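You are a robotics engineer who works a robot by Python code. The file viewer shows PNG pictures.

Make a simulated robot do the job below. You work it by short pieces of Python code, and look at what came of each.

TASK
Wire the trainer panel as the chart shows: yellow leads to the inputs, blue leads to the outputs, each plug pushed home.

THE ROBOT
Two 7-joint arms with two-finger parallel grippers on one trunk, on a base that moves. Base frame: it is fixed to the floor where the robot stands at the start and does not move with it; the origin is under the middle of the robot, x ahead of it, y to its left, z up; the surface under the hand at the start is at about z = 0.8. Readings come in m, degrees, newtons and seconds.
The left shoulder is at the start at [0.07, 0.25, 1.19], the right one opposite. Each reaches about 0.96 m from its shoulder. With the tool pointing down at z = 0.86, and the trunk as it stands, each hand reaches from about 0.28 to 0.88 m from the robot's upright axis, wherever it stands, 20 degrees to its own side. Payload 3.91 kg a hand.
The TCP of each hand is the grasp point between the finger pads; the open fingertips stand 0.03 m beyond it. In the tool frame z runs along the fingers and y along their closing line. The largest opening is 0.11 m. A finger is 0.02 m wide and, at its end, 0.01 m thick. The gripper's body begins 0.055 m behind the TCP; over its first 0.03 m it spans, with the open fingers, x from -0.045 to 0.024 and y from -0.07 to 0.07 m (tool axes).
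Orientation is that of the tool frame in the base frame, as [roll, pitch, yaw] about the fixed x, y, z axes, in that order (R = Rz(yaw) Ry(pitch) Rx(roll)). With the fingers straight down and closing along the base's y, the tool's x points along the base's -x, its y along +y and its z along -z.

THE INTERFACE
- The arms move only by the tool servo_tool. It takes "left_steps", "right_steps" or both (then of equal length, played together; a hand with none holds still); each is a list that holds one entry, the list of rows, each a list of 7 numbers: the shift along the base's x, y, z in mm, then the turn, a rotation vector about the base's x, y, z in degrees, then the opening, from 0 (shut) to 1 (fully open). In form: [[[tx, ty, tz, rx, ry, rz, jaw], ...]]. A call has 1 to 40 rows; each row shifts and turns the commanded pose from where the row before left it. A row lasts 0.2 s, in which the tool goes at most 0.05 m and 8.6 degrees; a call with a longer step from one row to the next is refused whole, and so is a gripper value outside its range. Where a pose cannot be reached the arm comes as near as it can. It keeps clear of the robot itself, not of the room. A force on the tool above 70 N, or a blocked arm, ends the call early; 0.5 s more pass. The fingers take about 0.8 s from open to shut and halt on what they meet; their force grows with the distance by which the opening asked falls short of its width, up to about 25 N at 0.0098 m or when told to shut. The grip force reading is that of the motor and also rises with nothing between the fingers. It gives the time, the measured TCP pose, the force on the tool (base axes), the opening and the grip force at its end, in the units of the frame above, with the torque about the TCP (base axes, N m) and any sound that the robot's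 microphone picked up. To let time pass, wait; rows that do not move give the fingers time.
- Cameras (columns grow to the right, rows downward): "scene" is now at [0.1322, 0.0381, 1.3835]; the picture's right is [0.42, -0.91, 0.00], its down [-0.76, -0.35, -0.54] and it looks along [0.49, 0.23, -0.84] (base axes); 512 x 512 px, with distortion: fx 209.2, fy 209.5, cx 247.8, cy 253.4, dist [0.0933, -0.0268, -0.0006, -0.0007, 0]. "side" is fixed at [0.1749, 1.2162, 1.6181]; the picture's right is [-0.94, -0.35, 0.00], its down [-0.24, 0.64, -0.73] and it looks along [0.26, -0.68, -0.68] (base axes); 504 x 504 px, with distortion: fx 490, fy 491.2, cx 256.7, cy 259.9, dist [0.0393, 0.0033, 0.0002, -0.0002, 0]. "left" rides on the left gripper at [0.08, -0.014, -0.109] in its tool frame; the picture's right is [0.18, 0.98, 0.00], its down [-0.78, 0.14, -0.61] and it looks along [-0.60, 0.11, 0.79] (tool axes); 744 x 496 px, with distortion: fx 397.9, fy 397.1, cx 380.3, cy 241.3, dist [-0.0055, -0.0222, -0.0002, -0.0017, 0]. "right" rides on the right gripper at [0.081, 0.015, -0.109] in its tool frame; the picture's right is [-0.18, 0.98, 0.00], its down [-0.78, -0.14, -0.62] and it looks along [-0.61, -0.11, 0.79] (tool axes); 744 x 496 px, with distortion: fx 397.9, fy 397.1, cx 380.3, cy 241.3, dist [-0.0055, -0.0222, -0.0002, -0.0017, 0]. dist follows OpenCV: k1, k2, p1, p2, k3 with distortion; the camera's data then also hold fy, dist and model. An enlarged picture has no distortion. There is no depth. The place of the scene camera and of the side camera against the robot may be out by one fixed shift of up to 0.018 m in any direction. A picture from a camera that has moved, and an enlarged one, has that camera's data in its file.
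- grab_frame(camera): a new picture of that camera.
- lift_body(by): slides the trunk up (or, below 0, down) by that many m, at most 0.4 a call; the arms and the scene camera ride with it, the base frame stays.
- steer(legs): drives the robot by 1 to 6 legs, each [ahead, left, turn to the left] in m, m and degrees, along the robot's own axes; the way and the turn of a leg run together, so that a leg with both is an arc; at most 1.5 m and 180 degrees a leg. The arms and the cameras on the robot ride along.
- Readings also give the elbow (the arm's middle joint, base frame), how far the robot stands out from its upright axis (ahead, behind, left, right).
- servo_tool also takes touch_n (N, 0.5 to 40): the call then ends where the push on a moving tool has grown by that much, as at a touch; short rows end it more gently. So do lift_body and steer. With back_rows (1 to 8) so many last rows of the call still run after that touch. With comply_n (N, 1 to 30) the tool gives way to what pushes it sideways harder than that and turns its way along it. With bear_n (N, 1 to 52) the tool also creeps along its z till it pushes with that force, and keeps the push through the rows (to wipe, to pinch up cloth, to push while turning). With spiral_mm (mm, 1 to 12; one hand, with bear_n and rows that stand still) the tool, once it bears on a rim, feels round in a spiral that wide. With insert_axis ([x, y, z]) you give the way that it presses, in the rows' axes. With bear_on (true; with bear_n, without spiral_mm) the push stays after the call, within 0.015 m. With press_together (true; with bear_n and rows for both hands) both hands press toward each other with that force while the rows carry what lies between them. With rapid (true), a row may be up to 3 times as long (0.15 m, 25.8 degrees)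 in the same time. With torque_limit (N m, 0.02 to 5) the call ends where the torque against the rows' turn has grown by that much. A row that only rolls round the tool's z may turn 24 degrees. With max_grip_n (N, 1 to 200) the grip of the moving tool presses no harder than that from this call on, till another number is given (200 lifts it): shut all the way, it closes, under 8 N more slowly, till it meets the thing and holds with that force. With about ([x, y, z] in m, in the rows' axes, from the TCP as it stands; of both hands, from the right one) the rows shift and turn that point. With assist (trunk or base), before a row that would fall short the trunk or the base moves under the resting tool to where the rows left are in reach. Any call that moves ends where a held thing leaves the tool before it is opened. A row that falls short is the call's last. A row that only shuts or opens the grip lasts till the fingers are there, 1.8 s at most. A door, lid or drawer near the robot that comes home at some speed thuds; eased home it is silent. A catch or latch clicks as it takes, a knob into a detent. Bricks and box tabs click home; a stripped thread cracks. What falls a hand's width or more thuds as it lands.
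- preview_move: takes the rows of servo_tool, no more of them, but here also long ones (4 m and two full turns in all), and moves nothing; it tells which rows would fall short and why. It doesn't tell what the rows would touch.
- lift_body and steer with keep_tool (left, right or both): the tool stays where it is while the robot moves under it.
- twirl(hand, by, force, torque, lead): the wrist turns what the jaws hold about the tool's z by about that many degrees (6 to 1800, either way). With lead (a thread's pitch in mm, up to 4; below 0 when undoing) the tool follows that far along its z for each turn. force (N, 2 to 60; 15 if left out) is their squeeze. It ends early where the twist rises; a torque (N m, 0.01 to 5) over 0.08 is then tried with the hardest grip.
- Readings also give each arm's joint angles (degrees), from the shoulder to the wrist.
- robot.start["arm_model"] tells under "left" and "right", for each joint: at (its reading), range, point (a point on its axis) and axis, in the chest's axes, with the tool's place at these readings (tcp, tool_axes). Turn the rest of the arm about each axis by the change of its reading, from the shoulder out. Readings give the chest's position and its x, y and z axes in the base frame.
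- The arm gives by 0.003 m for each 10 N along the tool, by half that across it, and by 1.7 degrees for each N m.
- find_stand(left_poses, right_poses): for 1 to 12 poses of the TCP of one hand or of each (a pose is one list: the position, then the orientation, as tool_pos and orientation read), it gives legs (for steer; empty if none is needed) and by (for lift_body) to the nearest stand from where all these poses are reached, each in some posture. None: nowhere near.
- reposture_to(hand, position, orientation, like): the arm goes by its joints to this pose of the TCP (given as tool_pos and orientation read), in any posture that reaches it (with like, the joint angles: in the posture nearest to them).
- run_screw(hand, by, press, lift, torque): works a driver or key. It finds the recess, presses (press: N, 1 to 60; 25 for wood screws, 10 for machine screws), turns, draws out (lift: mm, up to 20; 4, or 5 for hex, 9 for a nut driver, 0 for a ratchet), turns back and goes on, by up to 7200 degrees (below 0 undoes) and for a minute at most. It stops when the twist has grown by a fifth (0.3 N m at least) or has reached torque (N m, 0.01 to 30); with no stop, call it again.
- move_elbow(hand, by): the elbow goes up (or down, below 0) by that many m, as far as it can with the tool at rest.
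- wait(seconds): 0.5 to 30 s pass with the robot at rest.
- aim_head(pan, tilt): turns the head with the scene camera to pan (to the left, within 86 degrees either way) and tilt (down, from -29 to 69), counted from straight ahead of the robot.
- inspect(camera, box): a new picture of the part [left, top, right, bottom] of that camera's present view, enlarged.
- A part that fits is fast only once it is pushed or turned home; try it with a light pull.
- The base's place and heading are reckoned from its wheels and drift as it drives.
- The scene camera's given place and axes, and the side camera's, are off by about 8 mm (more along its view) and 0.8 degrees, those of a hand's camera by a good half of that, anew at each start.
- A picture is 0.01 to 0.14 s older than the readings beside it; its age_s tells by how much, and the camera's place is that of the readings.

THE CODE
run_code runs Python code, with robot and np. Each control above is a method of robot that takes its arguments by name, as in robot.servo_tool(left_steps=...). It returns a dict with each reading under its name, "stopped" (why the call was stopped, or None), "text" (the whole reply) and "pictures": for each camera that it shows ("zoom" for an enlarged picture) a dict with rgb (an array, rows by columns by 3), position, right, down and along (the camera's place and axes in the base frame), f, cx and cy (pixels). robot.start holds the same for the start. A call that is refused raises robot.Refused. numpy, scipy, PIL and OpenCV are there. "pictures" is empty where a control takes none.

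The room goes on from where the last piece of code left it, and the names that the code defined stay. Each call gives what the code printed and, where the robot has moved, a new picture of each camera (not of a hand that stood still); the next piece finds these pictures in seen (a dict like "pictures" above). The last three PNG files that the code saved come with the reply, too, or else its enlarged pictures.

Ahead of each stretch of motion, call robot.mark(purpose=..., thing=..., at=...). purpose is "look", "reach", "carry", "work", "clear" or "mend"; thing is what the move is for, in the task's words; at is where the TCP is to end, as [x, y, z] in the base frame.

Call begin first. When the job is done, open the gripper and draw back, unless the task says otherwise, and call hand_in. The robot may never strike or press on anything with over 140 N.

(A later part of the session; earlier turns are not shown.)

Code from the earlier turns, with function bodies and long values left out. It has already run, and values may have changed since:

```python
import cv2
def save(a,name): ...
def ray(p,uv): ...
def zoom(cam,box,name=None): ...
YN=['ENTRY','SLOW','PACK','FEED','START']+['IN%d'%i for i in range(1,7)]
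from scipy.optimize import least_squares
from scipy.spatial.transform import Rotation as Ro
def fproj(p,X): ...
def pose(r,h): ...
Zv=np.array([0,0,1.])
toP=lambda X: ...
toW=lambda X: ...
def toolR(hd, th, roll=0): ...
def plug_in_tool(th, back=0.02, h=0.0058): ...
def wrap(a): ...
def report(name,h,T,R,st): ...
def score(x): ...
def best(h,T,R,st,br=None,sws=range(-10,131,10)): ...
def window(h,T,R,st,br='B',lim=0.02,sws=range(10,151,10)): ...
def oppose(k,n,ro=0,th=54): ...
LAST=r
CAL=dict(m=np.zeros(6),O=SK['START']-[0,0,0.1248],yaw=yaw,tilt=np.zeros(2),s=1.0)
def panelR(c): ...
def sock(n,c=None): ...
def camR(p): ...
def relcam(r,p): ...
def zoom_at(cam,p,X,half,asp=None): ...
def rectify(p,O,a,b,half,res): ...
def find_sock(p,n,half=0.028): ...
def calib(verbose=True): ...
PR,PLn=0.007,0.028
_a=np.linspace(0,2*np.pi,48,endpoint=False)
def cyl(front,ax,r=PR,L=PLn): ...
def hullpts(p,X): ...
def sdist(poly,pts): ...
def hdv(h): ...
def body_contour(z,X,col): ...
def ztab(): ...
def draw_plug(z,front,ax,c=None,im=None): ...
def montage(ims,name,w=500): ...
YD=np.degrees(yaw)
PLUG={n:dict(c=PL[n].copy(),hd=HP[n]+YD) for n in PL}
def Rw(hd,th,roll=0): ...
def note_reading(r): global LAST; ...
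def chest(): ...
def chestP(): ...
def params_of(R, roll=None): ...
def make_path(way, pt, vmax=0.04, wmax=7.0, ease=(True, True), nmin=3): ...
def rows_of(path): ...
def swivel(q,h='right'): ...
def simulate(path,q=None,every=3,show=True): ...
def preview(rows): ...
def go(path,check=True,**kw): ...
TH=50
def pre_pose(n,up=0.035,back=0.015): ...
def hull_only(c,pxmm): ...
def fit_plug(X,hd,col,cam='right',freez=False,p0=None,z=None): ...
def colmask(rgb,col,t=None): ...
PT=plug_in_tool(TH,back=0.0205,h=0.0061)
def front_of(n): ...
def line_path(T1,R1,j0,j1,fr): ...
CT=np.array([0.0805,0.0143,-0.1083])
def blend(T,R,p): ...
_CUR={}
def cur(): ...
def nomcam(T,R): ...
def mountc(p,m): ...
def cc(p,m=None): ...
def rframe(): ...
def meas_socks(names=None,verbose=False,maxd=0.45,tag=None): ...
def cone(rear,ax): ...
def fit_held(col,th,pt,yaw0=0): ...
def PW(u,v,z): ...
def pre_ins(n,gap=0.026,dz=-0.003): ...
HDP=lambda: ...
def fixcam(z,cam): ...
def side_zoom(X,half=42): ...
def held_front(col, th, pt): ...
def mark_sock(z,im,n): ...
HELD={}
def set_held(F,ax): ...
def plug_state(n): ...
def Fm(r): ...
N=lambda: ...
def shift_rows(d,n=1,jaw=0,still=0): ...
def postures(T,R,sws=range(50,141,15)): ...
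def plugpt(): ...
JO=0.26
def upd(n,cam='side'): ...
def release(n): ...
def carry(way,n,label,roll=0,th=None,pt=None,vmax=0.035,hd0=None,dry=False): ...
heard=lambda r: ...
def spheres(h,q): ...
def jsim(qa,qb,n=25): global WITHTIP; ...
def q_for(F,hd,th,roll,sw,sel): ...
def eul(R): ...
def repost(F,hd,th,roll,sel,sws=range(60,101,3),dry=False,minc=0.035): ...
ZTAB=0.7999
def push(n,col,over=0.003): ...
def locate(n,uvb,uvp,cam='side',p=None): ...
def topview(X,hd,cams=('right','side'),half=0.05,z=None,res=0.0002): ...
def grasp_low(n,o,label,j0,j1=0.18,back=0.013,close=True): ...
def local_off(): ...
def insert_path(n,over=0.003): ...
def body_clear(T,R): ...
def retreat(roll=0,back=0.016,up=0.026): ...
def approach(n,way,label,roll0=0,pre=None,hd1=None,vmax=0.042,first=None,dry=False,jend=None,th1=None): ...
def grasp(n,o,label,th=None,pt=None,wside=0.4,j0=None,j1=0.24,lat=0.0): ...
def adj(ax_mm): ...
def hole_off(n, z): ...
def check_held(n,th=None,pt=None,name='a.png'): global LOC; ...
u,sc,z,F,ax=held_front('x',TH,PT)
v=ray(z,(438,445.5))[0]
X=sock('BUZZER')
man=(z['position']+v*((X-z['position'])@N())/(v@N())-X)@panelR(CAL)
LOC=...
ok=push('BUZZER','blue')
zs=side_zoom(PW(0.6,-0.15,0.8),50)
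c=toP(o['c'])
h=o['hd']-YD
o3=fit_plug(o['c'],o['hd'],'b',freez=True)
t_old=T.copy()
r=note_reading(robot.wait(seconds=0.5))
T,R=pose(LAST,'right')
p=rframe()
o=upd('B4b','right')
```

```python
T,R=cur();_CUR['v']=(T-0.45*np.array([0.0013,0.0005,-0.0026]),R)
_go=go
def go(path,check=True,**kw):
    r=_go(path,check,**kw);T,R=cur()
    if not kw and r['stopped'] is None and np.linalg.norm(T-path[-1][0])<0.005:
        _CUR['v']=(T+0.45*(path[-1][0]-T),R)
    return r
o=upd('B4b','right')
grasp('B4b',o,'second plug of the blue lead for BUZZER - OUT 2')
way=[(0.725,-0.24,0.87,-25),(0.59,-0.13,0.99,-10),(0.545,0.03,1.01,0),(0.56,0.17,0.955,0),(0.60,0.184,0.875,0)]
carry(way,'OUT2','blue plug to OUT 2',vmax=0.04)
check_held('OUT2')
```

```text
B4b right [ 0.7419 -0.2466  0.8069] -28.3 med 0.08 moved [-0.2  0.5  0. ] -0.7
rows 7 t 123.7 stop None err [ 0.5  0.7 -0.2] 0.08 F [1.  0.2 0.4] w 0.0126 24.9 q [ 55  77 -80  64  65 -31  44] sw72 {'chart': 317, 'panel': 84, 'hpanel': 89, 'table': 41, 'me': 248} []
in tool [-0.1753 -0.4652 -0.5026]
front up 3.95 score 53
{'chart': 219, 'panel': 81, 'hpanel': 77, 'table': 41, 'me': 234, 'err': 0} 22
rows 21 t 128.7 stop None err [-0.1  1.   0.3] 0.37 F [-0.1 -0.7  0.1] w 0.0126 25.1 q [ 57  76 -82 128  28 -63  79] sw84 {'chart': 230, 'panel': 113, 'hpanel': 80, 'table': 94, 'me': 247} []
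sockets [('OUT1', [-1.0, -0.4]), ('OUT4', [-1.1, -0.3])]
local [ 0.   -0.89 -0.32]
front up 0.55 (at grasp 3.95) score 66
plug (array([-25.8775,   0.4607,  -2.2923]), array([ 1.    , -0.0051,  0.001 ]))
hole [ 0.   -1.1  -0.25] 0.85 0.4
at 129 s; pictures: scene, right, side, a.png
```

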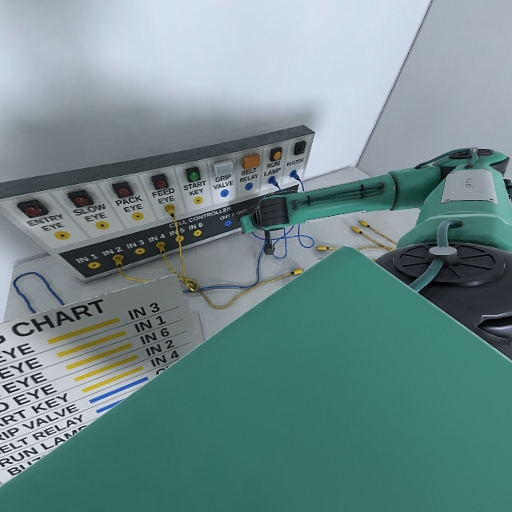

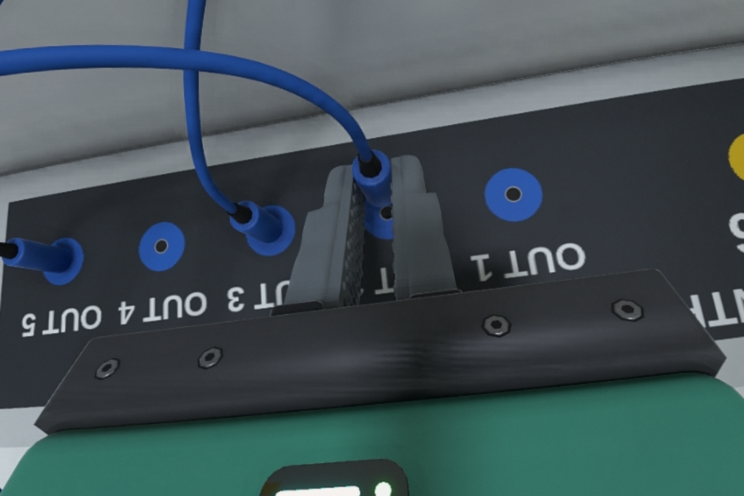

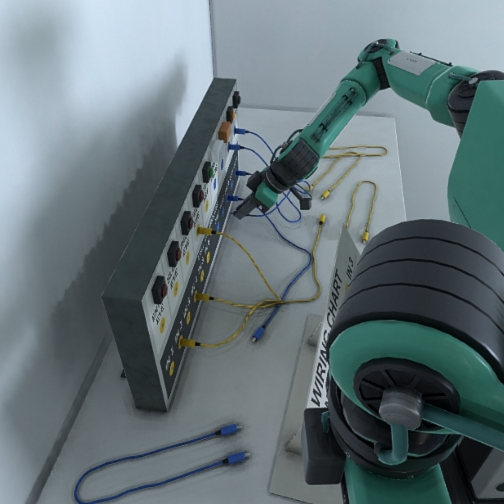

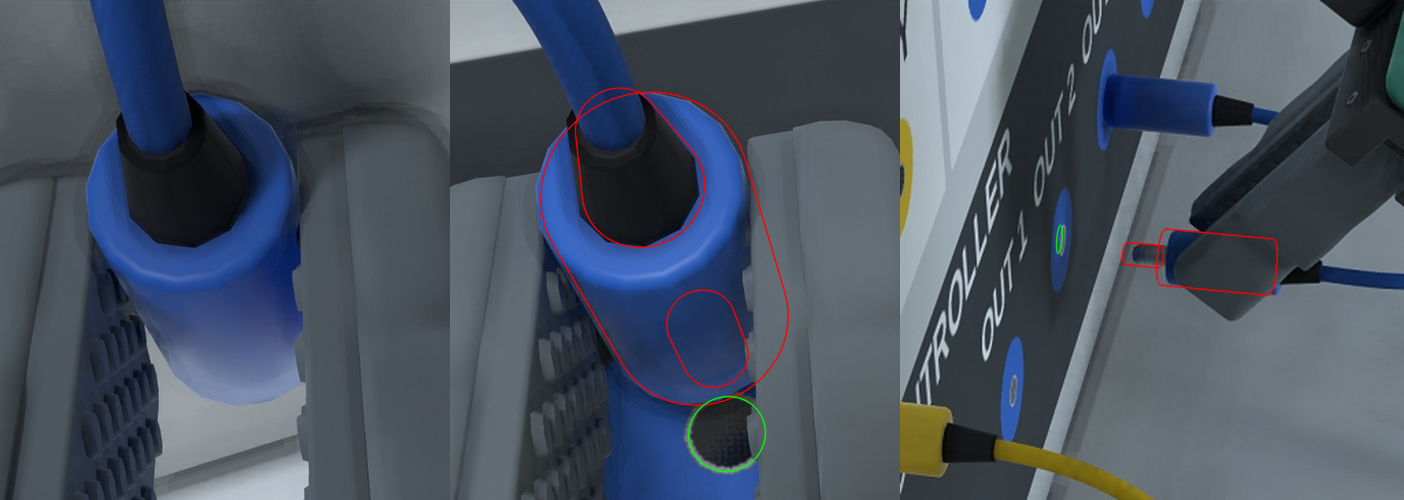

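```python
adj(-1.3)
ok=push('OUT2','blue');print(ok)
if ok: release('OUT2')
os_=[upd(n) for n in('B1a','B1b','B2b')]
save(np.hstack([side_zoom(sock('OUT2'),25)['rgb'],side_zoom(PW(0.53,0.68,0.8),125)['rgb']]),'a.png')
for n,th in(('B1a',90),('B1a',80),('B1a',65),('B1b',90)):
    R1=Rw(205,th);T1=front_of(n)-R1@plug_in_tool(th,back=0.025);print(n,th);postures(T1,R1,(60,80,100,120))
```

```text
rows 11 t 131.4 stop None err [-4.3 -0.8  1.2] 0.68 F [-8.4  1.6 -0.2] w 0.0126 25.0 q [ 58  74 -81 123  32 -61  75] sw85 {'chart': 241, 'panel': 87, 'hpanel': 54, 'table': 97, 'me': 245} []
pushed [-1.6 -0.6  0.6] [-8.4  1.5 -0.2]
NOT SEATED? clock: 131.4
left_tool_pos: [0.1551, 1.0487, 1.2509]
left_orientation: [-179.9, -0.1, -158.2]
left_ft_force: [0.2, -1.1, 0.8]
left_moment: [-0.01, -0.01, 0.01]
left_gripper_width: 0.1103
left_finger_f
False
B1a side [0.5315 0.7264 0.8069] 204.8 med 0.22 moved [-1.4  0.7  0. ] 0.2
B1b side [0.5099 0.7733 0.8069] 204.8 med 0.19 moved [-1.2  0.6  0. ] 0.2
B2b side [0.5103 0.5095 0.8069] 67.5 med 0.24 moved [-4.4 -0.8  0. ] -7.9
B1a 90
60 [([93, -13, -122, 68, 107, -61, -120], 49), ([93, -13, -122, 68, -73, 61, 60], 49)]
80 [([83, -8, -107, 68, 89, -72, -118], 48), ([83, -8, -107, 68, -91, 72, 62], 48)]
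100 [([72, -7, -92, 68, 73, -84, -120], 50), ([72, -7, -92, 68, -107, 84, 60], 50)]
120 [([61, -8, -76, 68, 57, -94, -125], 43), ([61, -8, -76, 68, -123, 94, 55], 43)]
B1a 80
60 [([90, -16, -123, 57, 118, -70, -131], 21), ([90, -16, -123, 57, -62, 70, 49], 21)]
80 [([82, -12, -107, 57, 100, -79, -128], 20), ([82, -12, -107, 57, -80, 79, 52], 20)]
100 [([73, -10, -91, 57, 82, -89, -127], 22), ([73, -10, -91, 57, -98, 89, 53], 22)]
120 [([63, -12, -75, 57, 65, -98, -130], 18), ([63, -12, -75, 57, -115, 98, 50], 18)]
B1a 65
60 []
80 [([78, -21, -108, 33, 111, -93, -142], 2), ([78, -21, -108, 33, -69, 93, 38], 2)]
100 [([72, -20, -91, 33, 92, -99, -141], -16), ([72, -20, -91, 33, -88, 99, 39], -16)]
120 [([67, -21, -73, 33, 73, -105, -142], -34), ([67, -21, -73, 33, -107, 105, 38], -34)]
B1b 90
60 [([91, -20, -122, 60, 109, -63, -120], 52), ([91, -20, -122, 60, -71, 63, 60], 52)]
80 [([82, -16, -108, 60, 91, -73, -118], 38), ([82, -16, -108, 60, -89, 73, 62], 38)]
100 [([72, -14, -93, 60, 74, -83, -119], 12), ([72, -14, -93, 60, -106, 83, 61], 12)]
120 [([62, -15, -78, 60, 57, -93, -124], 1), ([62, -15, -78, 60, -123, 93, 56], 1)]
at 131 s; pictures: scene, right, side, a.png
```

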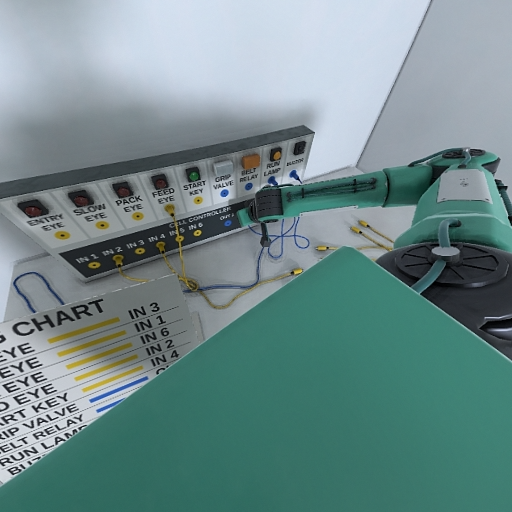

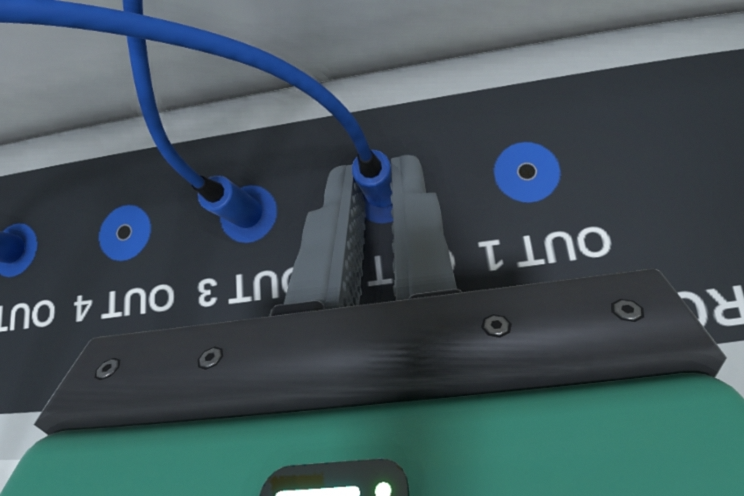

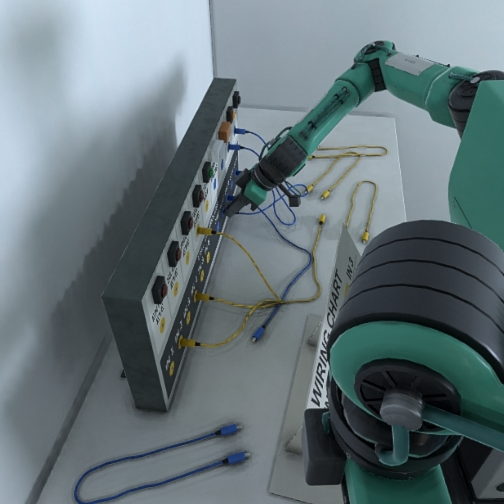

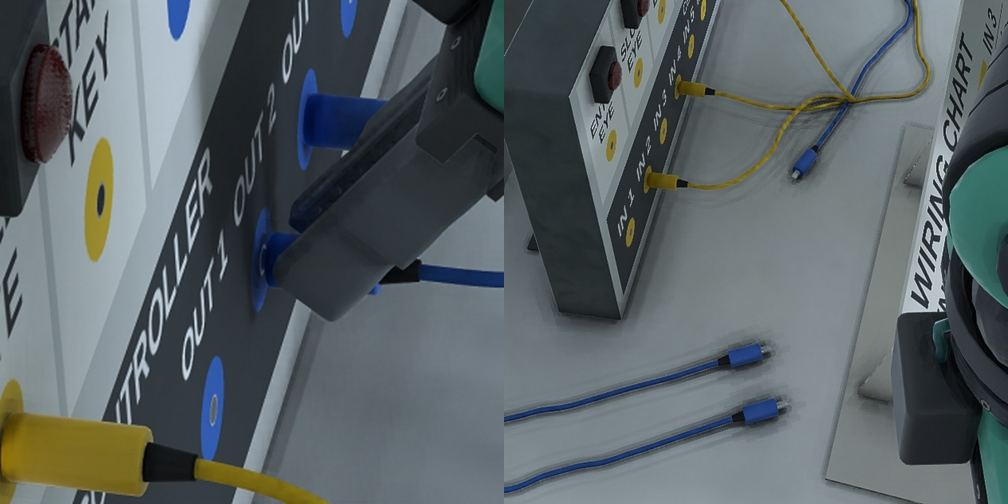

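```python
def pull_test(n,col,f):
    d=(min(abs(f[0]),16)/3.0+2.6)/1000
    robot.mark(purpose='work',thing='light pull on the %s plug in %s'%(col,n),at=list(cur()[0]))
    r=note_reading(robot.servo_tool(right_steps=[shift_rows(-N()*d,2,0,3)]));f=Fm(r);print('pull %.1f mm'%(d*1000),f.round(1),plug_state(n)[0].round(1),heard(r))
    if f[0]<1.8 and not heard(r):
        r=note_reading(robot.servo_tool(right_steps=[shift_rows(-N()*(3.8-f[0])/4000,1,0,3)]));f=Fm(r);print('pull more',f.round(1),plug_state(n)[0].round(1),heard(r))
    return f[0]>1.5 and not heard(r)
def press_more(n,col,d=0.0025):
    robot.mark(purpose='work',thing='push the %s plug home in %s'%(col,n),at=list(cur()[0]))
    r=note_reading(robot.servo_tool(right_steps=[shift_rows(N()*d,2,0,1)],touch_n=12));f=Fm(r);print('more',f.round(1),plug_state(n)[0].round(1),heard(r),r['stopped']);return r
def push(n,col,over=0.004):
    path=insert_path(n,over)
    robot.mark(purpose='work',thing='push the %s plug home in %s'%(col,n),at=list(path[-1][0]))
    r=go(path,touch_n=16);e,a=plug_state(n);f=Fm(r);print('pushed',e.round(1),f.round(1))
    snap=any('snap' in h for h in heard(r))
    if not snap and e[0]>-3.5 and abs(f[0])<13:
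        r=press_more(n,col);snap=any('snap' in h for h in heard(r));f=Fm(r)
    if not snap: print('NOT SEATED?',r['stopped']);return False
    return pull_test(n,col,f)
r=press_more('OUT2','blue');s1=side_zoom(sock('OUT2'),25)['rgb']
ok=any('snap' in h for h in heard(r)) and pull_test('OUT2','blue',Fm(r));print(ok)
if ok: release('OUT2')
save(np.hstack([s1,side_zoom(sock('OUT2'),25)['rgb']]),'a.png')
```

```text
more [-10.8   2.7   0.7] [ 0.8 -0.8  0.4] ['heard: snap'] None
pull 6.2 mm [ 1.5  2.4 -0.6] [ 0.9 -0.5  0.4] []
pull more [ 4.4  2.3 -0.9] [ 0.9 -0.4  0.4] []
True
open 0.0283 135.8 []
at 136 s; pictures: scene, right, side, a.png
```

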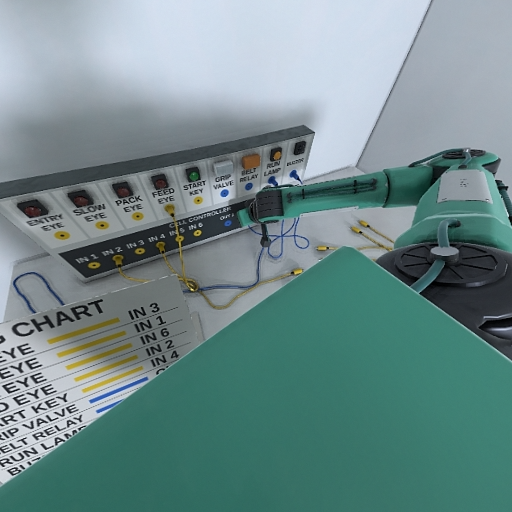

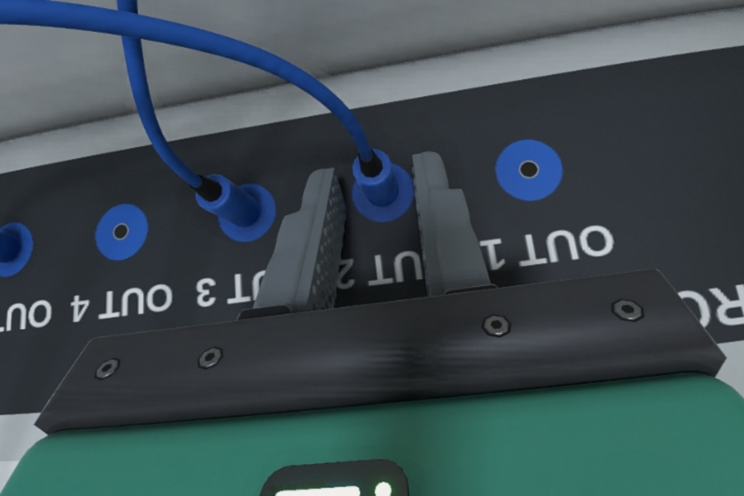

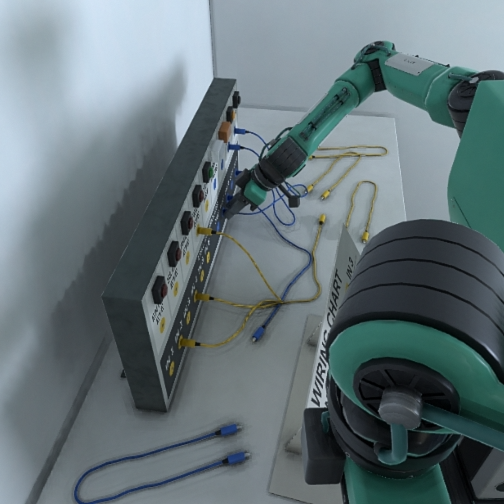

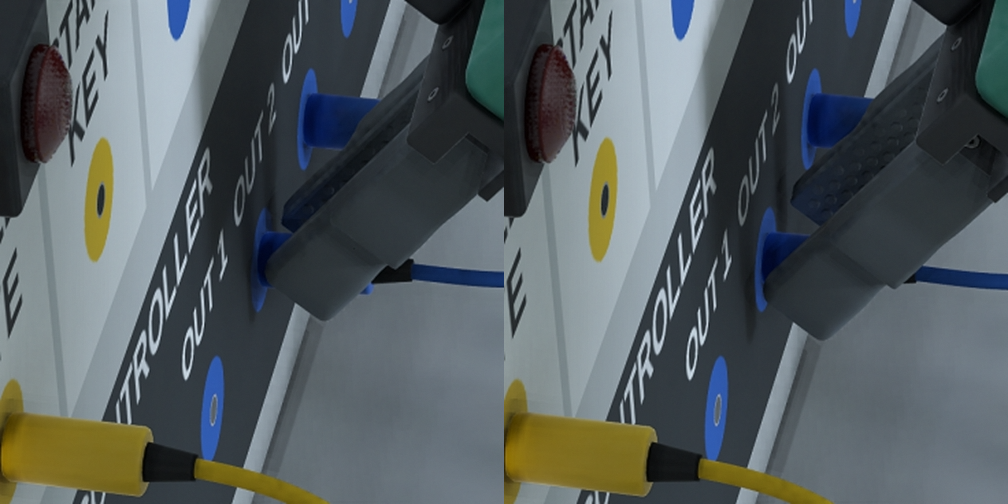

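```python
PT=plug_in_tool(TH,back=0.0213,h=0.0061)
for n,o in zip(('B1a','B1b','B2b'),os_): PLUG[n]=dict(c=o['c']+toW([0.0008,-0.0004,0]),hd=o['hd'])
PT90=plug_in_tool(90,back=0.0213,h=0.0061)
def ptmap(F,hd,th,pt): # where the PT point is when pt is at F
    R=Rw(hd,th);return F-R@pt+R@PT
hb=PLUG['B1a']['hd']-YD;hb=205+wrap(hb-205)
pre=ptmap(front_of('B1a')+Zv*0.04-N()*0.008,hb,90,PT90)
W_=[(plugpt(),0,TH,0,JO),(retreat(0,0.02,0.03),3,TH,0,JO),(PW(0.555,0.27,0.975),45,56,0,JO),(PW(0.51,0.48,0.975),100,70,0,JO),(PW(0.495,0.66,0.92),165,84,0,JO),(pre,hb,90,0,JO)]
path=make_path(W_,PT,vmax=0.042,wmax=7.8);qs,w=simulate(path);print(w,len(path));print(preview(rows_of(path)))
save(np.zeros((8,8,3),np.uint8),'a.png')
```

```text
0 [0.618 0.182 0.883] [ 58  74 -81 123  31 -61  75] sw85 e0.000 {'chart': 244, 'panel': 83, 'hpanel': 50, 'table': 94, 'me': 245}
3 [0.572 0.188 0.948] [ 62  83 -78 132  43 -57  61] sw85 e0.000 {'chart': 246, 'panel': 123, 'hpanel': 70, 'table': 160, 'me': 253}
6 [0.543 0.226 0.994] [ 69  84 -75 134  66 -55  31] sw89 e0.000 {'chart': 217, 'panel': 136, 'hpanel': 73, 'table': 216, 'me': 254}
9 [0.525 0.284 1.003] [ 72  76 -74 132  81 -60   9] sw92 e0.000 {'chart': 176, 'panel': 124, 'hpanel': 67, 'table': 235, 'me': 248}
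12 [0.516 0.375 1.006] [ 76  59 -75 127  87 -71  -3] sw97 e0.000 {'chart': 115, 'panel': 105, 'hpanel': 56, 'table': 249, 'me': 223}
15 [0.514 0.463 1.008] [ 80  42 -78 117  91 -80 -18] sw99 e0.000 {'chart': 90, 'panel': 91, 'hpanel': 47, 'table': 254, 'me': 193}
18 [0.51 0.54 1.  ] [ 82  27 -81 107  93 -85 -35] sw98 e0.000 {'chart': 89, 'panel': 61, 'hpanel': 40, 'table': 248, 'me': 164}
21 [0.506 0.61  0.979] [ 83  14 -85  96  91 -89 -55] sw97 e0.000 {'chart': 87, 'panel': 50, 'hpanel': 15, 'table': 229, 'me': 136}
24 [0.51  0.665 0.952] [ 83   4 -88  86  88 -90 -78] sw95 e0.000 {'chart': 79, 'panel': 54, 'hpanel': -2, 'table': 202, 'me': 115}
27 [0.517 0.707 0.905] [  81   -3  -93   77   83  -86 -102] sw93 e0.000 {'chart': 81, 'panel': 56, 'hpanel': 12, 'table': 155, 'me': 98}
30 [0.522 0.725 0.871] [  79   -6  -95   73   81  -83 -116] sw92 e0.000 {'chart': 73, 'panel': 57, 'hpanel': 35, 'table': 121, 'me': 90}
{'chart': 73, 'panel': 50, 'hpanel': -7, 'table': 94, 'me': 90, 'err': 0} 31
every row is in reach
at 136 s; pictures: scene, side, a.png
```

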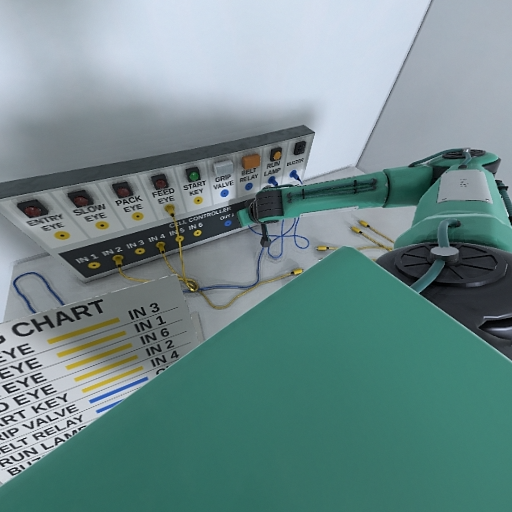

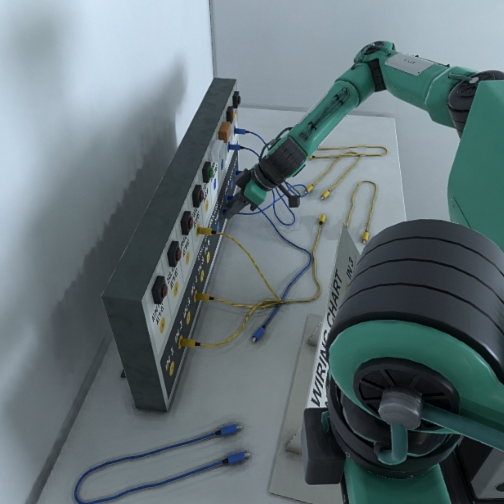

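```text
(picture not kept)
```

```python
W_=[(plugpt(),0,TH,0,JO),(retreat(0,0.02,0.03),3,TH,0,JO),(PW(0.552,0.27,0.965),42,58,0,JO),(PW(0.505,0.47,0.955),88,76,0,JO),(PW(0.483,0.64,0.88),135,88,0,JO),(PW(0.485,0.712,0.852),178,90,0,JO),(pre,hb,90,0,JO)]
path=make_path(W_,PT,vmax=0.042,wmax=7.8);qs,w=simulate(path,every=4);print(w,len(path))
assert w['err']<3 and w['panel']>30 and w['chart']>40 and w['hpanel']>22
robot.mark(purpose='reach',thing='first plug of the blue lead for BELT RELAY - OUT 1',at=list(path[-1][0]))
r=go(path)
o=upd('B1a','right');save(o['im'],'a.png')
```

```text
0 [0.618 0.182 0.883] [ 58  74 -81 123  31 -61  75] sw85 e0.000 {'chart': 244, 'panel': 83, 'hpanel': 50, 'table': 94, 'me': 245}
4 [0.557 0.202 0.965] [ 65  84 -77 134  51 -56  51] sw86 e0.000 {'chart': 233, 'panel': 132, 'hpanel': 75, 'table': 182, 'me': 254}
8 [0.523 0.273 0.994] [ 71  77 -75 134  76 -62  19] sw92 e0.000 {'chart': 177, 'panel': 130, 'hpanel': 75, 'table': 230, 'me': 248}
12 [0.508 0.405 0.993] [ 77  51 -78 126  83 -79   5] sw98 e0.000 {'chart': 86, 'panel': 107, 'hpanel': 63, 'table': 240, 'me': 209}
16 [0.497 0.534 0.966] [ 80  26 -84 111  84 -87 -14] sw97 e0.000 {'chart': 63, 'panel': 57, 'hpanel': 67, 'table': 216, 'me': 161}
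20 [0.491 0.638 0.916] [ 80   8 -91  95  81 -87 -41] sw95 e0.000 {'chart': 62, 'panel': 46, 'hpanel': 53, 'table': 167, 'me': 122}
24 [0.494 0.7   0.897] [ 80  -2 -94  83  81 -86 -73] sw93 e0.000 {'chart': 52, 'panel': 57, 'hpanel': 29, 'table': 148, 'me': 100}
28 [0.514 0.724 0.876] [  80   -6  -96   74   81  -83 -108] sw92 e0.000 {'chart': 66, 'panel': 64, 'hpanel': 33, 'table': 126, 'me': 91}
30 [0.522 0.725 0.871] [  80   -6  -96   73   82  -82 -115] sw91 e0.000 {'chart': 74, 'panel': 57, 'hpanel': 35, 'table': 121, 'me': 91}
{'chart': 51, 'panel': 45, 'hpanel': 28, 'table': 94, 'me': 91, 'err': 0} 31
rows 30 t 142.3 stop None err [-1.8  0.5 -0.3] 0.41 F [0.1 0.1 0.4] w 0.0283 0.1 q [  79   -5  -95   74   81  -83 -114] sw92 {'chart': 71, 'panel': 60, 'hpanel': 36, 'table': 123, 'me': 92} []
B1a right [0.5323 0.7264 0.8069] 204.6 med 0.08 moved [-0.   0.4  0. ] -0.2
at 142 s; pictures: scene, right, side, a.png
```

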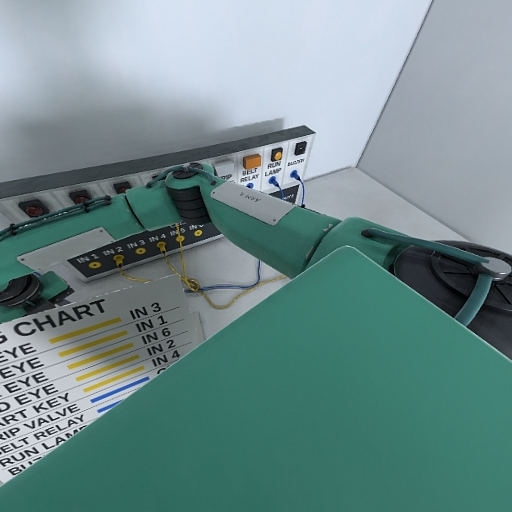

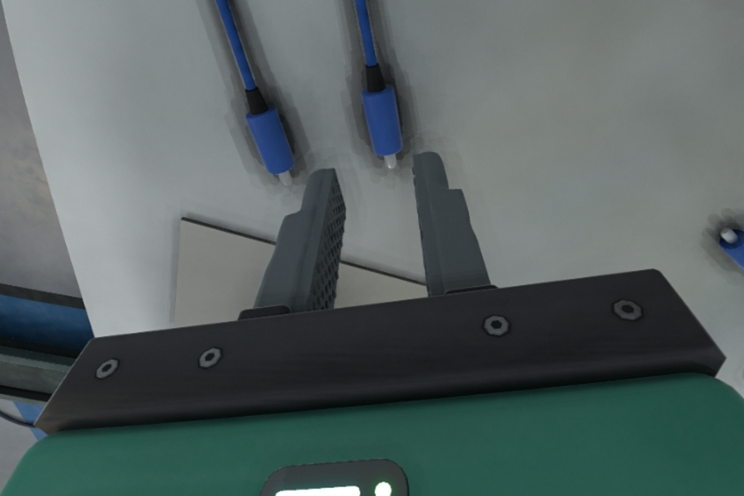

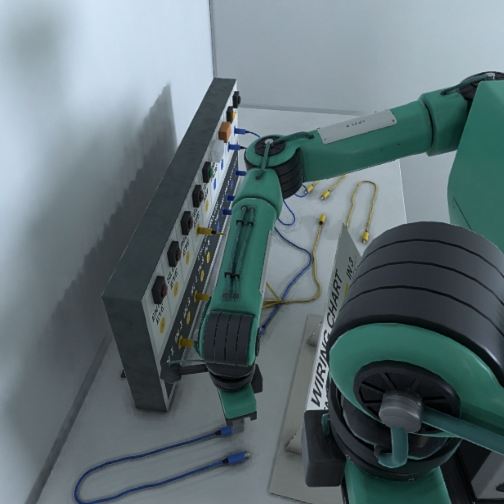

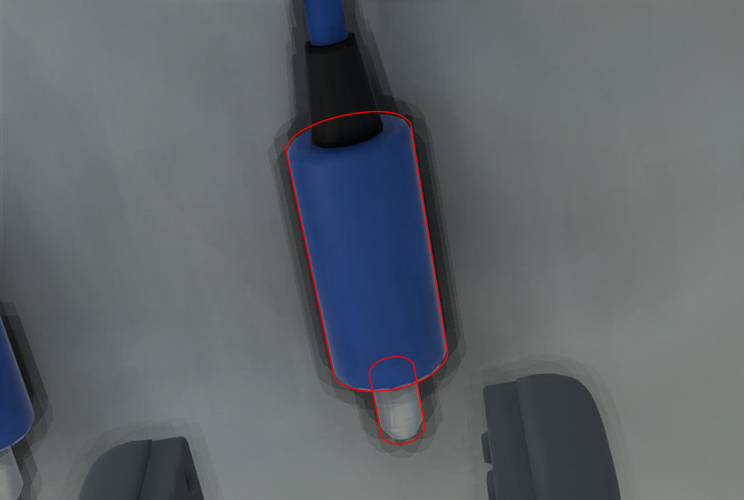

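```python
PLUG['B1a']=dict(c=o['c'],hd=o['hd'])
R1=Rw(o['hd']-YD,90);T1=front_of('B1a')-R1@PT90
path=line_path(T1,R1,JO,0.22,[0.2,0.52,0.8,0.95,1.0,1.0]);path.append((T1,R1,0.0))
robot.mark(purpose='reach',thing='first plug of the blue lead for BELT RELAY - OUT 1',at=list(T1))
r=go(path);assert 0.0112<r['right_gripper_width']<0.0145
T,R=cur();F0=T+R@PT90;zt=F0[2];print(toP(F0))
HB=98;Fd=PW(0.493,0.716,zt+0.0005)
W_=[(F0,hb,90,0,0),(PW(0.493,0.717,zt+0.014),182,90,0,0),(PW(0.485,0.712,zt+0.016),135,90,0,0),(Fd+Zv*0.006,HB+3,90,0,0),(Fd,HB,90,0,0)]
path=make_path(W_,PT90,vmax=0.03,wmax=7.5);qs,w=simulate(path,every=5);print(w,len(path))
assert w['err']<3 and w['panel']>30 and w['chart']>40 and w['hpanel']>18
robot.mark(purpose='carry',thing='turn the blue plug round on the table so that it can be gripped for the socket',at=list(path[-1][0]))
r=go(path);print(r['right_ft_force'],r['right_moment'])
T,R=cur();z=cc(zoom_at('right',cc(rframe()),T+R@PT90,90));save(np.hstack([draw_plug(z,T+R@PT90,hdv(HB+YD)),side_zoom(PW(0.55,0.76,0.8),90)['rgb'][:500]]),'a.png')
```

```text
rows 7 t 144.0 stop None err [-0.8 -1.  -0.5] 0.38 F [ 0.2 -0.   0.4] w 0.0126 25.3 q [  77   -6  -98   71   79  -79 -116] sw92 {'chart': 67, 'panel': 55, 'hpanel': 30, 'table': 84, 'me': 89} []
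[0.5191 0.7202 0.8065]
0 [0.529 0.725 0.831] [  76   -6  -98   70   79  -79 -117] sw92 e0.000 {'chart': 64, 'panel': 53, 'hpanel': 30, 'table': 81, 'me': 87}
5 [0.502 0.715 0.845] [ 76  -4 -96  77  78 -81 -83] sw94 e0.000 {'chart': 59, 'panel': 63, 'hpanel': 36, 'table': 95, 'me': 92}
10 [0.494 0.705 0.846] [ 75  -2 -94  80  75 -84 -45] sw96 e0.000 {'chart': 51, 'panel': 62, 'hpanel': 74, 'table': 97, 'me': 94}
15 [0.496 0.705 0.839] [ 72  -3 -92  79  73 -85 -11] sw100 e0.000 {'chart': 55, 'panel': 67, 'hpanel': 94, 'table': 89, 'me': 92}
17 [0.495 0.705 0.831] [ 71  -3 -92  79  72 -85  -6] sw100 e0.000 {'chart': 57, 'panel': 69, 'hpanel': 94, 'table': 81, 'me': 91}
{'chart': 50, 'panel': 53, 'hpanel': 26, 'table': 81, 'me': 87, 'err': 0} 18
rows 17 t 148.0 stop None err [-1.7 -0.  -0.8] 0.46 F [-0.4 -0.1 -0.7] w 0.0126 25.0 q [ 72  -2 -92  80  72 -85  -5] sw100 {'chart': 53, 'panel': 69, 'hpanel': 98, 'table': 83, 'me': 92} []
[-0.4, -0.2, -0.7] [0.02, -0.02, 0.0]
at 148 s; pictures: scene, right, side, a.png
```

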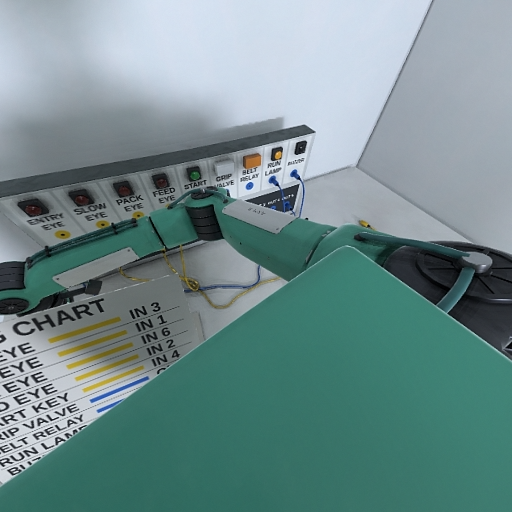

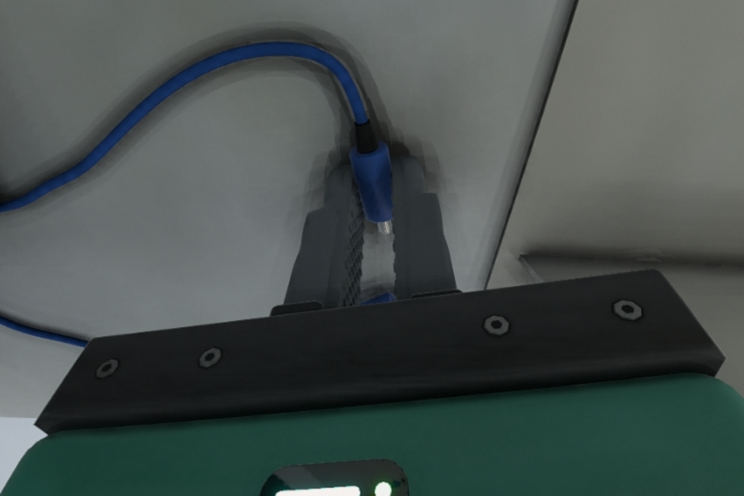

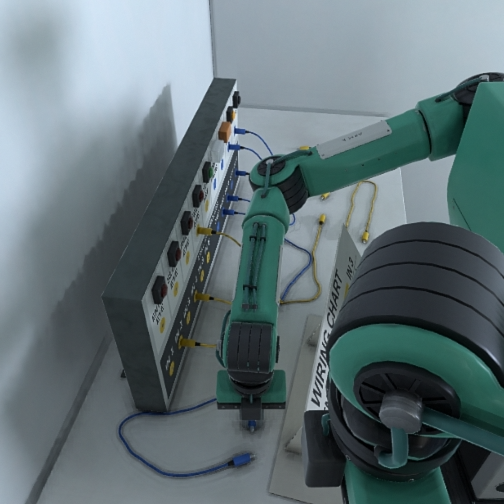

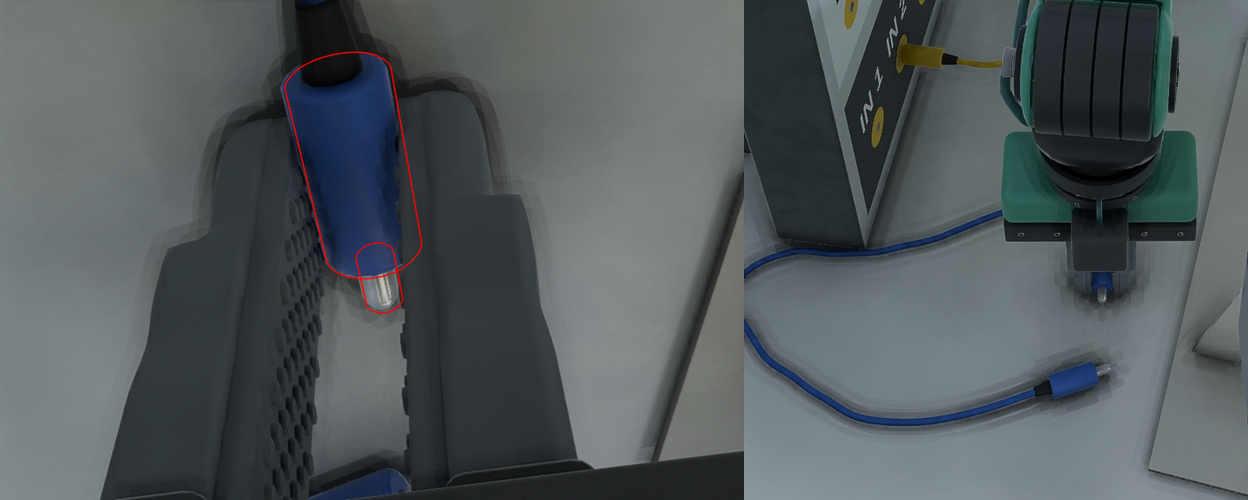

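```python
T,R=cur();F0=T+R@PT90;F0[2]=min(F0[2],ZTAB+PR);hd=params_of(R)[0];J=0.165
path=[(T,R,0.0),(T,R,J)]
for s in(0.06,0.19,0.36,0.55,0.73,0.88,0.97,1.0):
    th=90-40*s;R1=Rw(hd,th);path.append((F0-R1@plug_in_tool(th,back=0.0213,h=0.0061)+Zv*0.0012*np.sin(np.pi*s),R1,J))
qs,w=simulate(path,show=False);print(w);assert w['err']<3 and w['chart']>40 and w['panel']>30
robot.mark(purpose='reach',thing='slanted grip on the blue plug for OUT 1',at=list(path[-1][0]))
r=go(path);PLUG['B1a']=dict(c=F0-hdv(hd+YD)*0.014,hd=hd+YD)
o=upd('B1a','side');u,sc,z,F,ax=held_front('b',TH,PT);print(u,sc)
save(np.hstack([draw_plug(z,F,ax),o['im'][:500]]),'a.png')
```

```text
{'chart': 57, 'panel': 66, 'hpanel': 83, 'table': 41, 'me': 91, 'err': 0}
rows 9 t 150.7 stop None err [-0.9  0.2  0.7] 0.4 F [-0.2  0.6  0.7] w 0.0184 0.4 q [ 57  17 -82  96  69 -52 -16] sw111 {'chart': 97, 'panel': 83, 'hpanel': 88, 'table': 42, 'me': 124} []
B1a side [0.4901 0.7074 0.8069] 125.4 med 0.23 moved [-3.9  5.2  0.4] 27.1
0.001299999999999981 76.52599
at 151 s; pictures: scene, right, side, a.png
```

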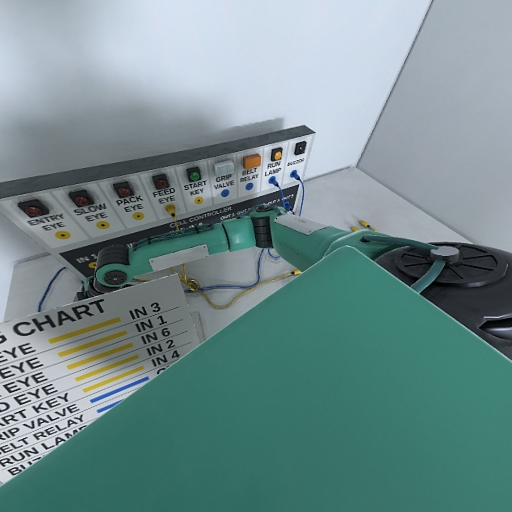

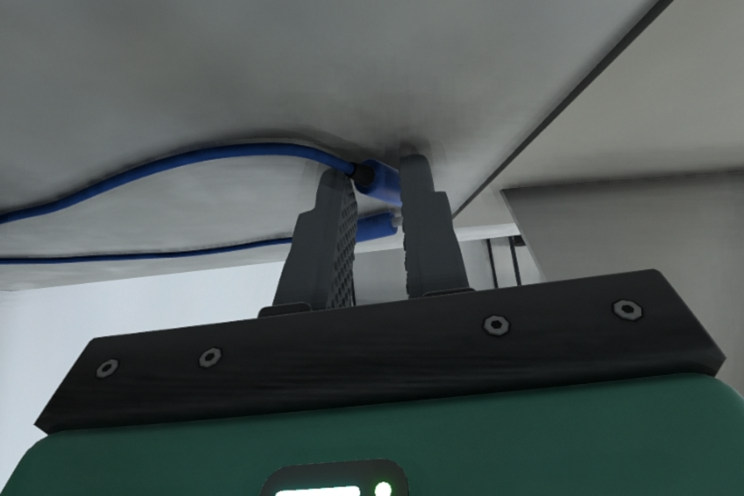

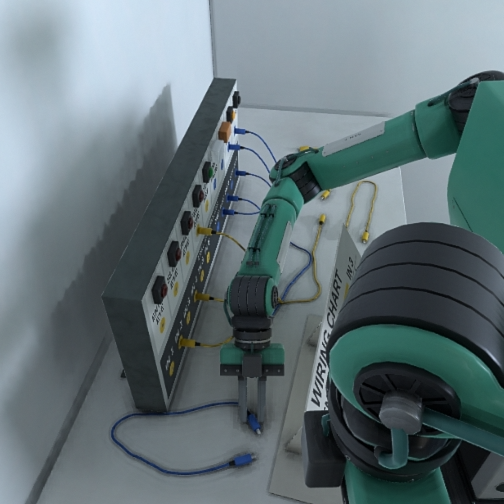

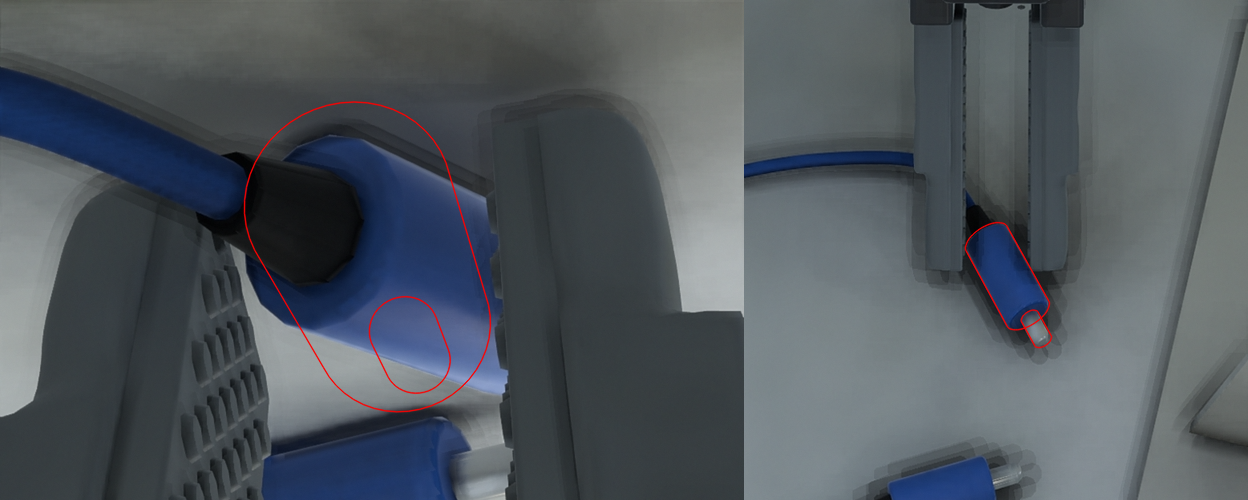

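```python
hn=112;c=o['c']+toW([0.0006,-0.0004,0]);R1=Rw(hn,TH);T1=c+hdv(hn+YD)*0.0148-R1@PT-Zv*0.0003
path=line_path(T1,R1,J,J,[0.4,0.85,1.0]);path.append((T1,R1,0.0))
qs,w=simulate(path,show=False);print(w)
robot.mark(purpose='reach',thing='slanted grip on the blue plug for OUT 1',at=list(T1))
r=go(path)
T,R=cur();PLUG['B1a']=dict(c=T+R@PT-hdv(hn+YD)*0.014,hd=hn+YD)
o=upd('B1a','side');u,sc,z,F,ax=held_front('b',TH,PT);print(u,sc);HELD.update(ref=z['rgb'],u=u)
save(np.hstack([draw_plug(z,F,ax),draw_plug(side_zoom(F,25),F,ax)[:500]]),'a.png')
```

```text
{'chart': 99, 'panel': 55, 'hpanel': 71, 'table': 41, 'me': 119, 'err': 0}
rows 4 t 153.2 stop None err [ 0.6 -0.2  0.8] 0.16 F [-0.2 -0.2 -0.1] w 0.0126 22.7 q [ 59  15 -81  89  83 -56 -37] sw111 {'chart': 109, 'panel': 56, 'hpanel': 74, 'table': 44, 'me': 120} []
B1a side [0.4868 0.7152 0.8069] 115.7 med 0.21 moved [-4.   7.6 -0. ] 3.7
0.0010499999999999822 14.697586
at 153 s; pictures: scene, right, side, a.png
```

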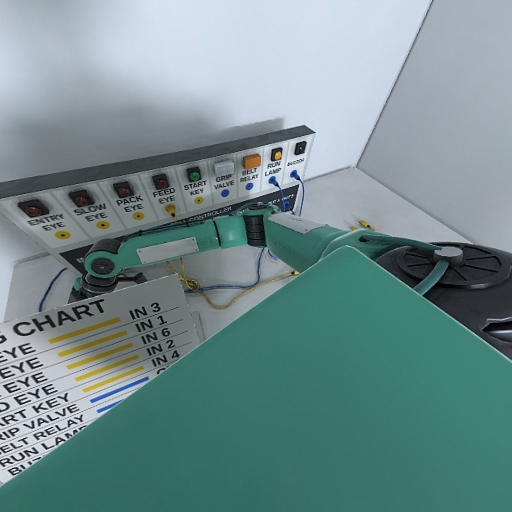

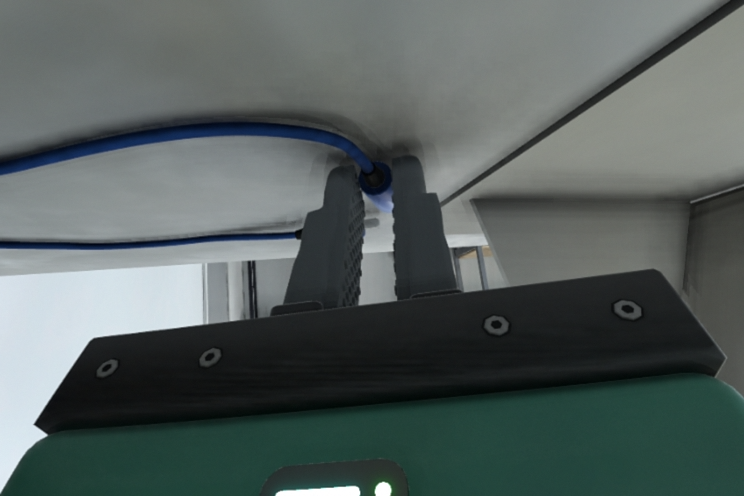

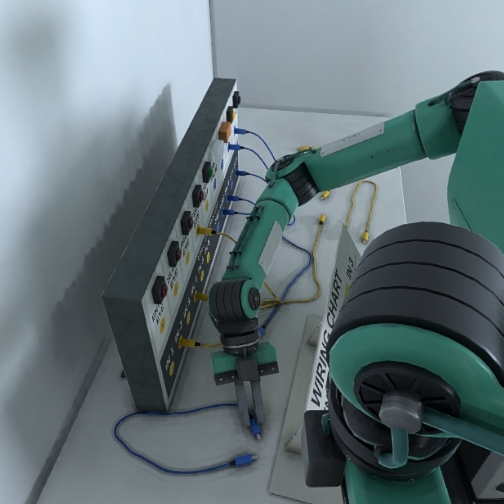

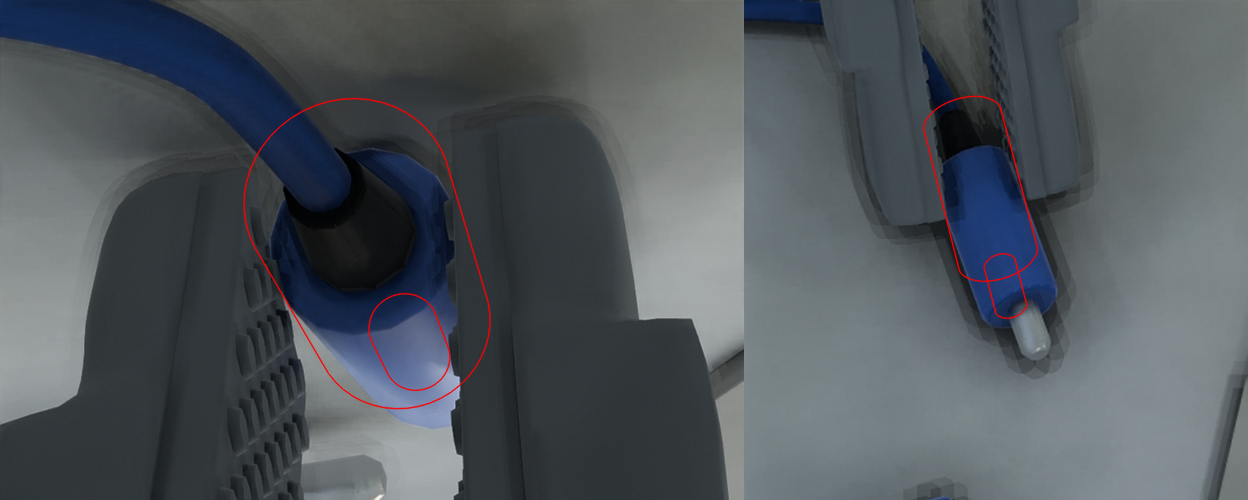

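```python
def fit_pts(z,body,sleeve,x0,prior=(0.1,0.1,0.2)):
    T,R=cur();B=R@toolR(0,TH).T;F0=T+R@PT;body=np.array(body,float);sleeve=np.array(sleeve,float);pxmm=z['f']/0.15/1000
    def geo(x):
        ax=B@Ro.from_euler('zy',[x[2],-x[3]],degrees=True).as_matrix()[:,0]
        g=F0-B[:,0]*0.019+B@np.array([0,x[0],x[1]])/1000;return g+ax*(0.019+x[4]/1000),ax
    def rs(x):
        F,ax=geo(x);return np.r_[sdist(hullpts(z,cyl(F,ax,0.0069)),body)/pxmm,sdist(hullpts(z,cone(F-ax*PLn,ax)),sleeve)/pxmm,(x[2]-x0[2])*prior[0]*.3,(x[3]-x0[3])*prior[1]*.3,(x[4]-x0[4])*prior[2]]
    s=least_squares(rs,np.array(x0,float)+0.01);F,ax=geo(s.x);print('side %.1f up %.1f yaw %.1f pitch %.1f axial %.1f'%tuple(s.x),s.fun.round(2))
    im=draw_plug(z,F,ax);cv2.polylines(im,[(hullpts(z,cone(F-ax*PLn,ax))*16).astype(np.int32)],True,(255,0,0),1,cv2.LINE_AA,4)
    return F,ax,im
F,ax,im=fit_pts(z,[(270,245),(375,148),(432,170),(300,325),(375,408),(400,421),(440,428)],[(345,291),(392,282),(416,240),(405,195),(305,262)],[0,0,3.7,0,8.8])
set_held(F,ax);print(HELD['pt'],HELD['ax']);b=draw_plug(side_zoom(F,25),F,ax)
W_=[(plugpt(),112,TH,0,0),(PW(0.487,0.70,0.85),106,TH,0,0),(PW(0.487,0.56,0.925),95,TH,0,0),(PW(0.482,0.40,0.935),80,TH,0,0),(PW(0.485,0.28,0.925),60,TH,0,0)]
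path=make_path(W_,PT,vmax=0.03);qs,w=simulate(path,every=4);print(w);assert w['err']<3 and w['chart']>35 and w['panel']>25
robot.mark(purpose='carry',thing='blue plug to OUT 1, drawing its lead along',at=list(sock('OUT1')-Rw(0,TH)@PT))
r=go(path)
u,sc,z,F,ax=held_front('b',TH,PT);T,R=cur()
save(np.hstack([im,b[:500]]),'b.png')
save(np.hstack([draw_plug(z,T+R@HELD['pt'],R@HELD['ax']),side_zoom(PW(0.53,0.62,0.8),125)['rgb'][:500]]),'a.png')
```

```text
side -0.3 up 0.9 yaw 3.9 pitch -0.5 axial 8.5 [-0.19 -0.07  0.07  0.29  0.04 -0.12  0.04 -0.08  0.02 -0.06  0.22  0.17  0.01 -0.01 -0.05]
[-0.0172  0.0016  0.044 ] [-0.7592  0.0677  0.6474]
0 [0.498 0.69  0.83 ] [ 59  14 -81  88  83 -56 -37] sw111 e0.000 {'chart': 111, 'panel': 55, 'hpanel': 70, 'table': 42, 'me': 119}
4 [0.495 0.638 0.901] [ 63  24 -79 104  78 -57 -19] sw109 e0.000 {'chart': 91, 'panel': 56, 'hpanel': 72, 'table': 113, 'me': 146}
8 [0.49  0.532 0.948] [ 64  40 -75 119  79 -59 -12] sw105 e0.000 {'chart': 71, 'panel': 76, 'hpanel': 71, 'table': 159, 'me': 184}
12 [0.48  0.417 0.957] [ 60  59 -71 130  80 -54  -9] sw99 e0.000 {'chart': 85, 'panel': 108, 'hpanel': 90, 'table': 169, 'me': 222}
16 [0.471 0.3   0.955] [ 54  81 -70 137  79 -44  -6] sw88 e0.000 {'chart': 163, 'panel': 149, 'hpanel': 115, 'table': 166, 'me': 229}
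19 [0.469 0.251 0.948] [ 52  90 -71 139  75 -37   0] sw81 e0.000 {'chart': 201, 'panel': 170, 'hpanel': 129, 'table': 160, 'me': 237}
{'chart': 67, 'panel': 49, 'hpanel': 69, 'table': 42, 'me': 119, 'err': 0}
rows 19 t 157.3 stop None err [ 1.5 -1.6  0. ] 0.4 F [ 0.3  1.3 -0.6] w 0.0126 22.5 q [ 52  91 -71 139  76 -37  -1] sw81 {'chart': 203, 'panel': 172, 'hpanel': 131, 'table': 160, 'me': 237} []
at 157 s; pictures: scene, right, side, b.png, a.png
```

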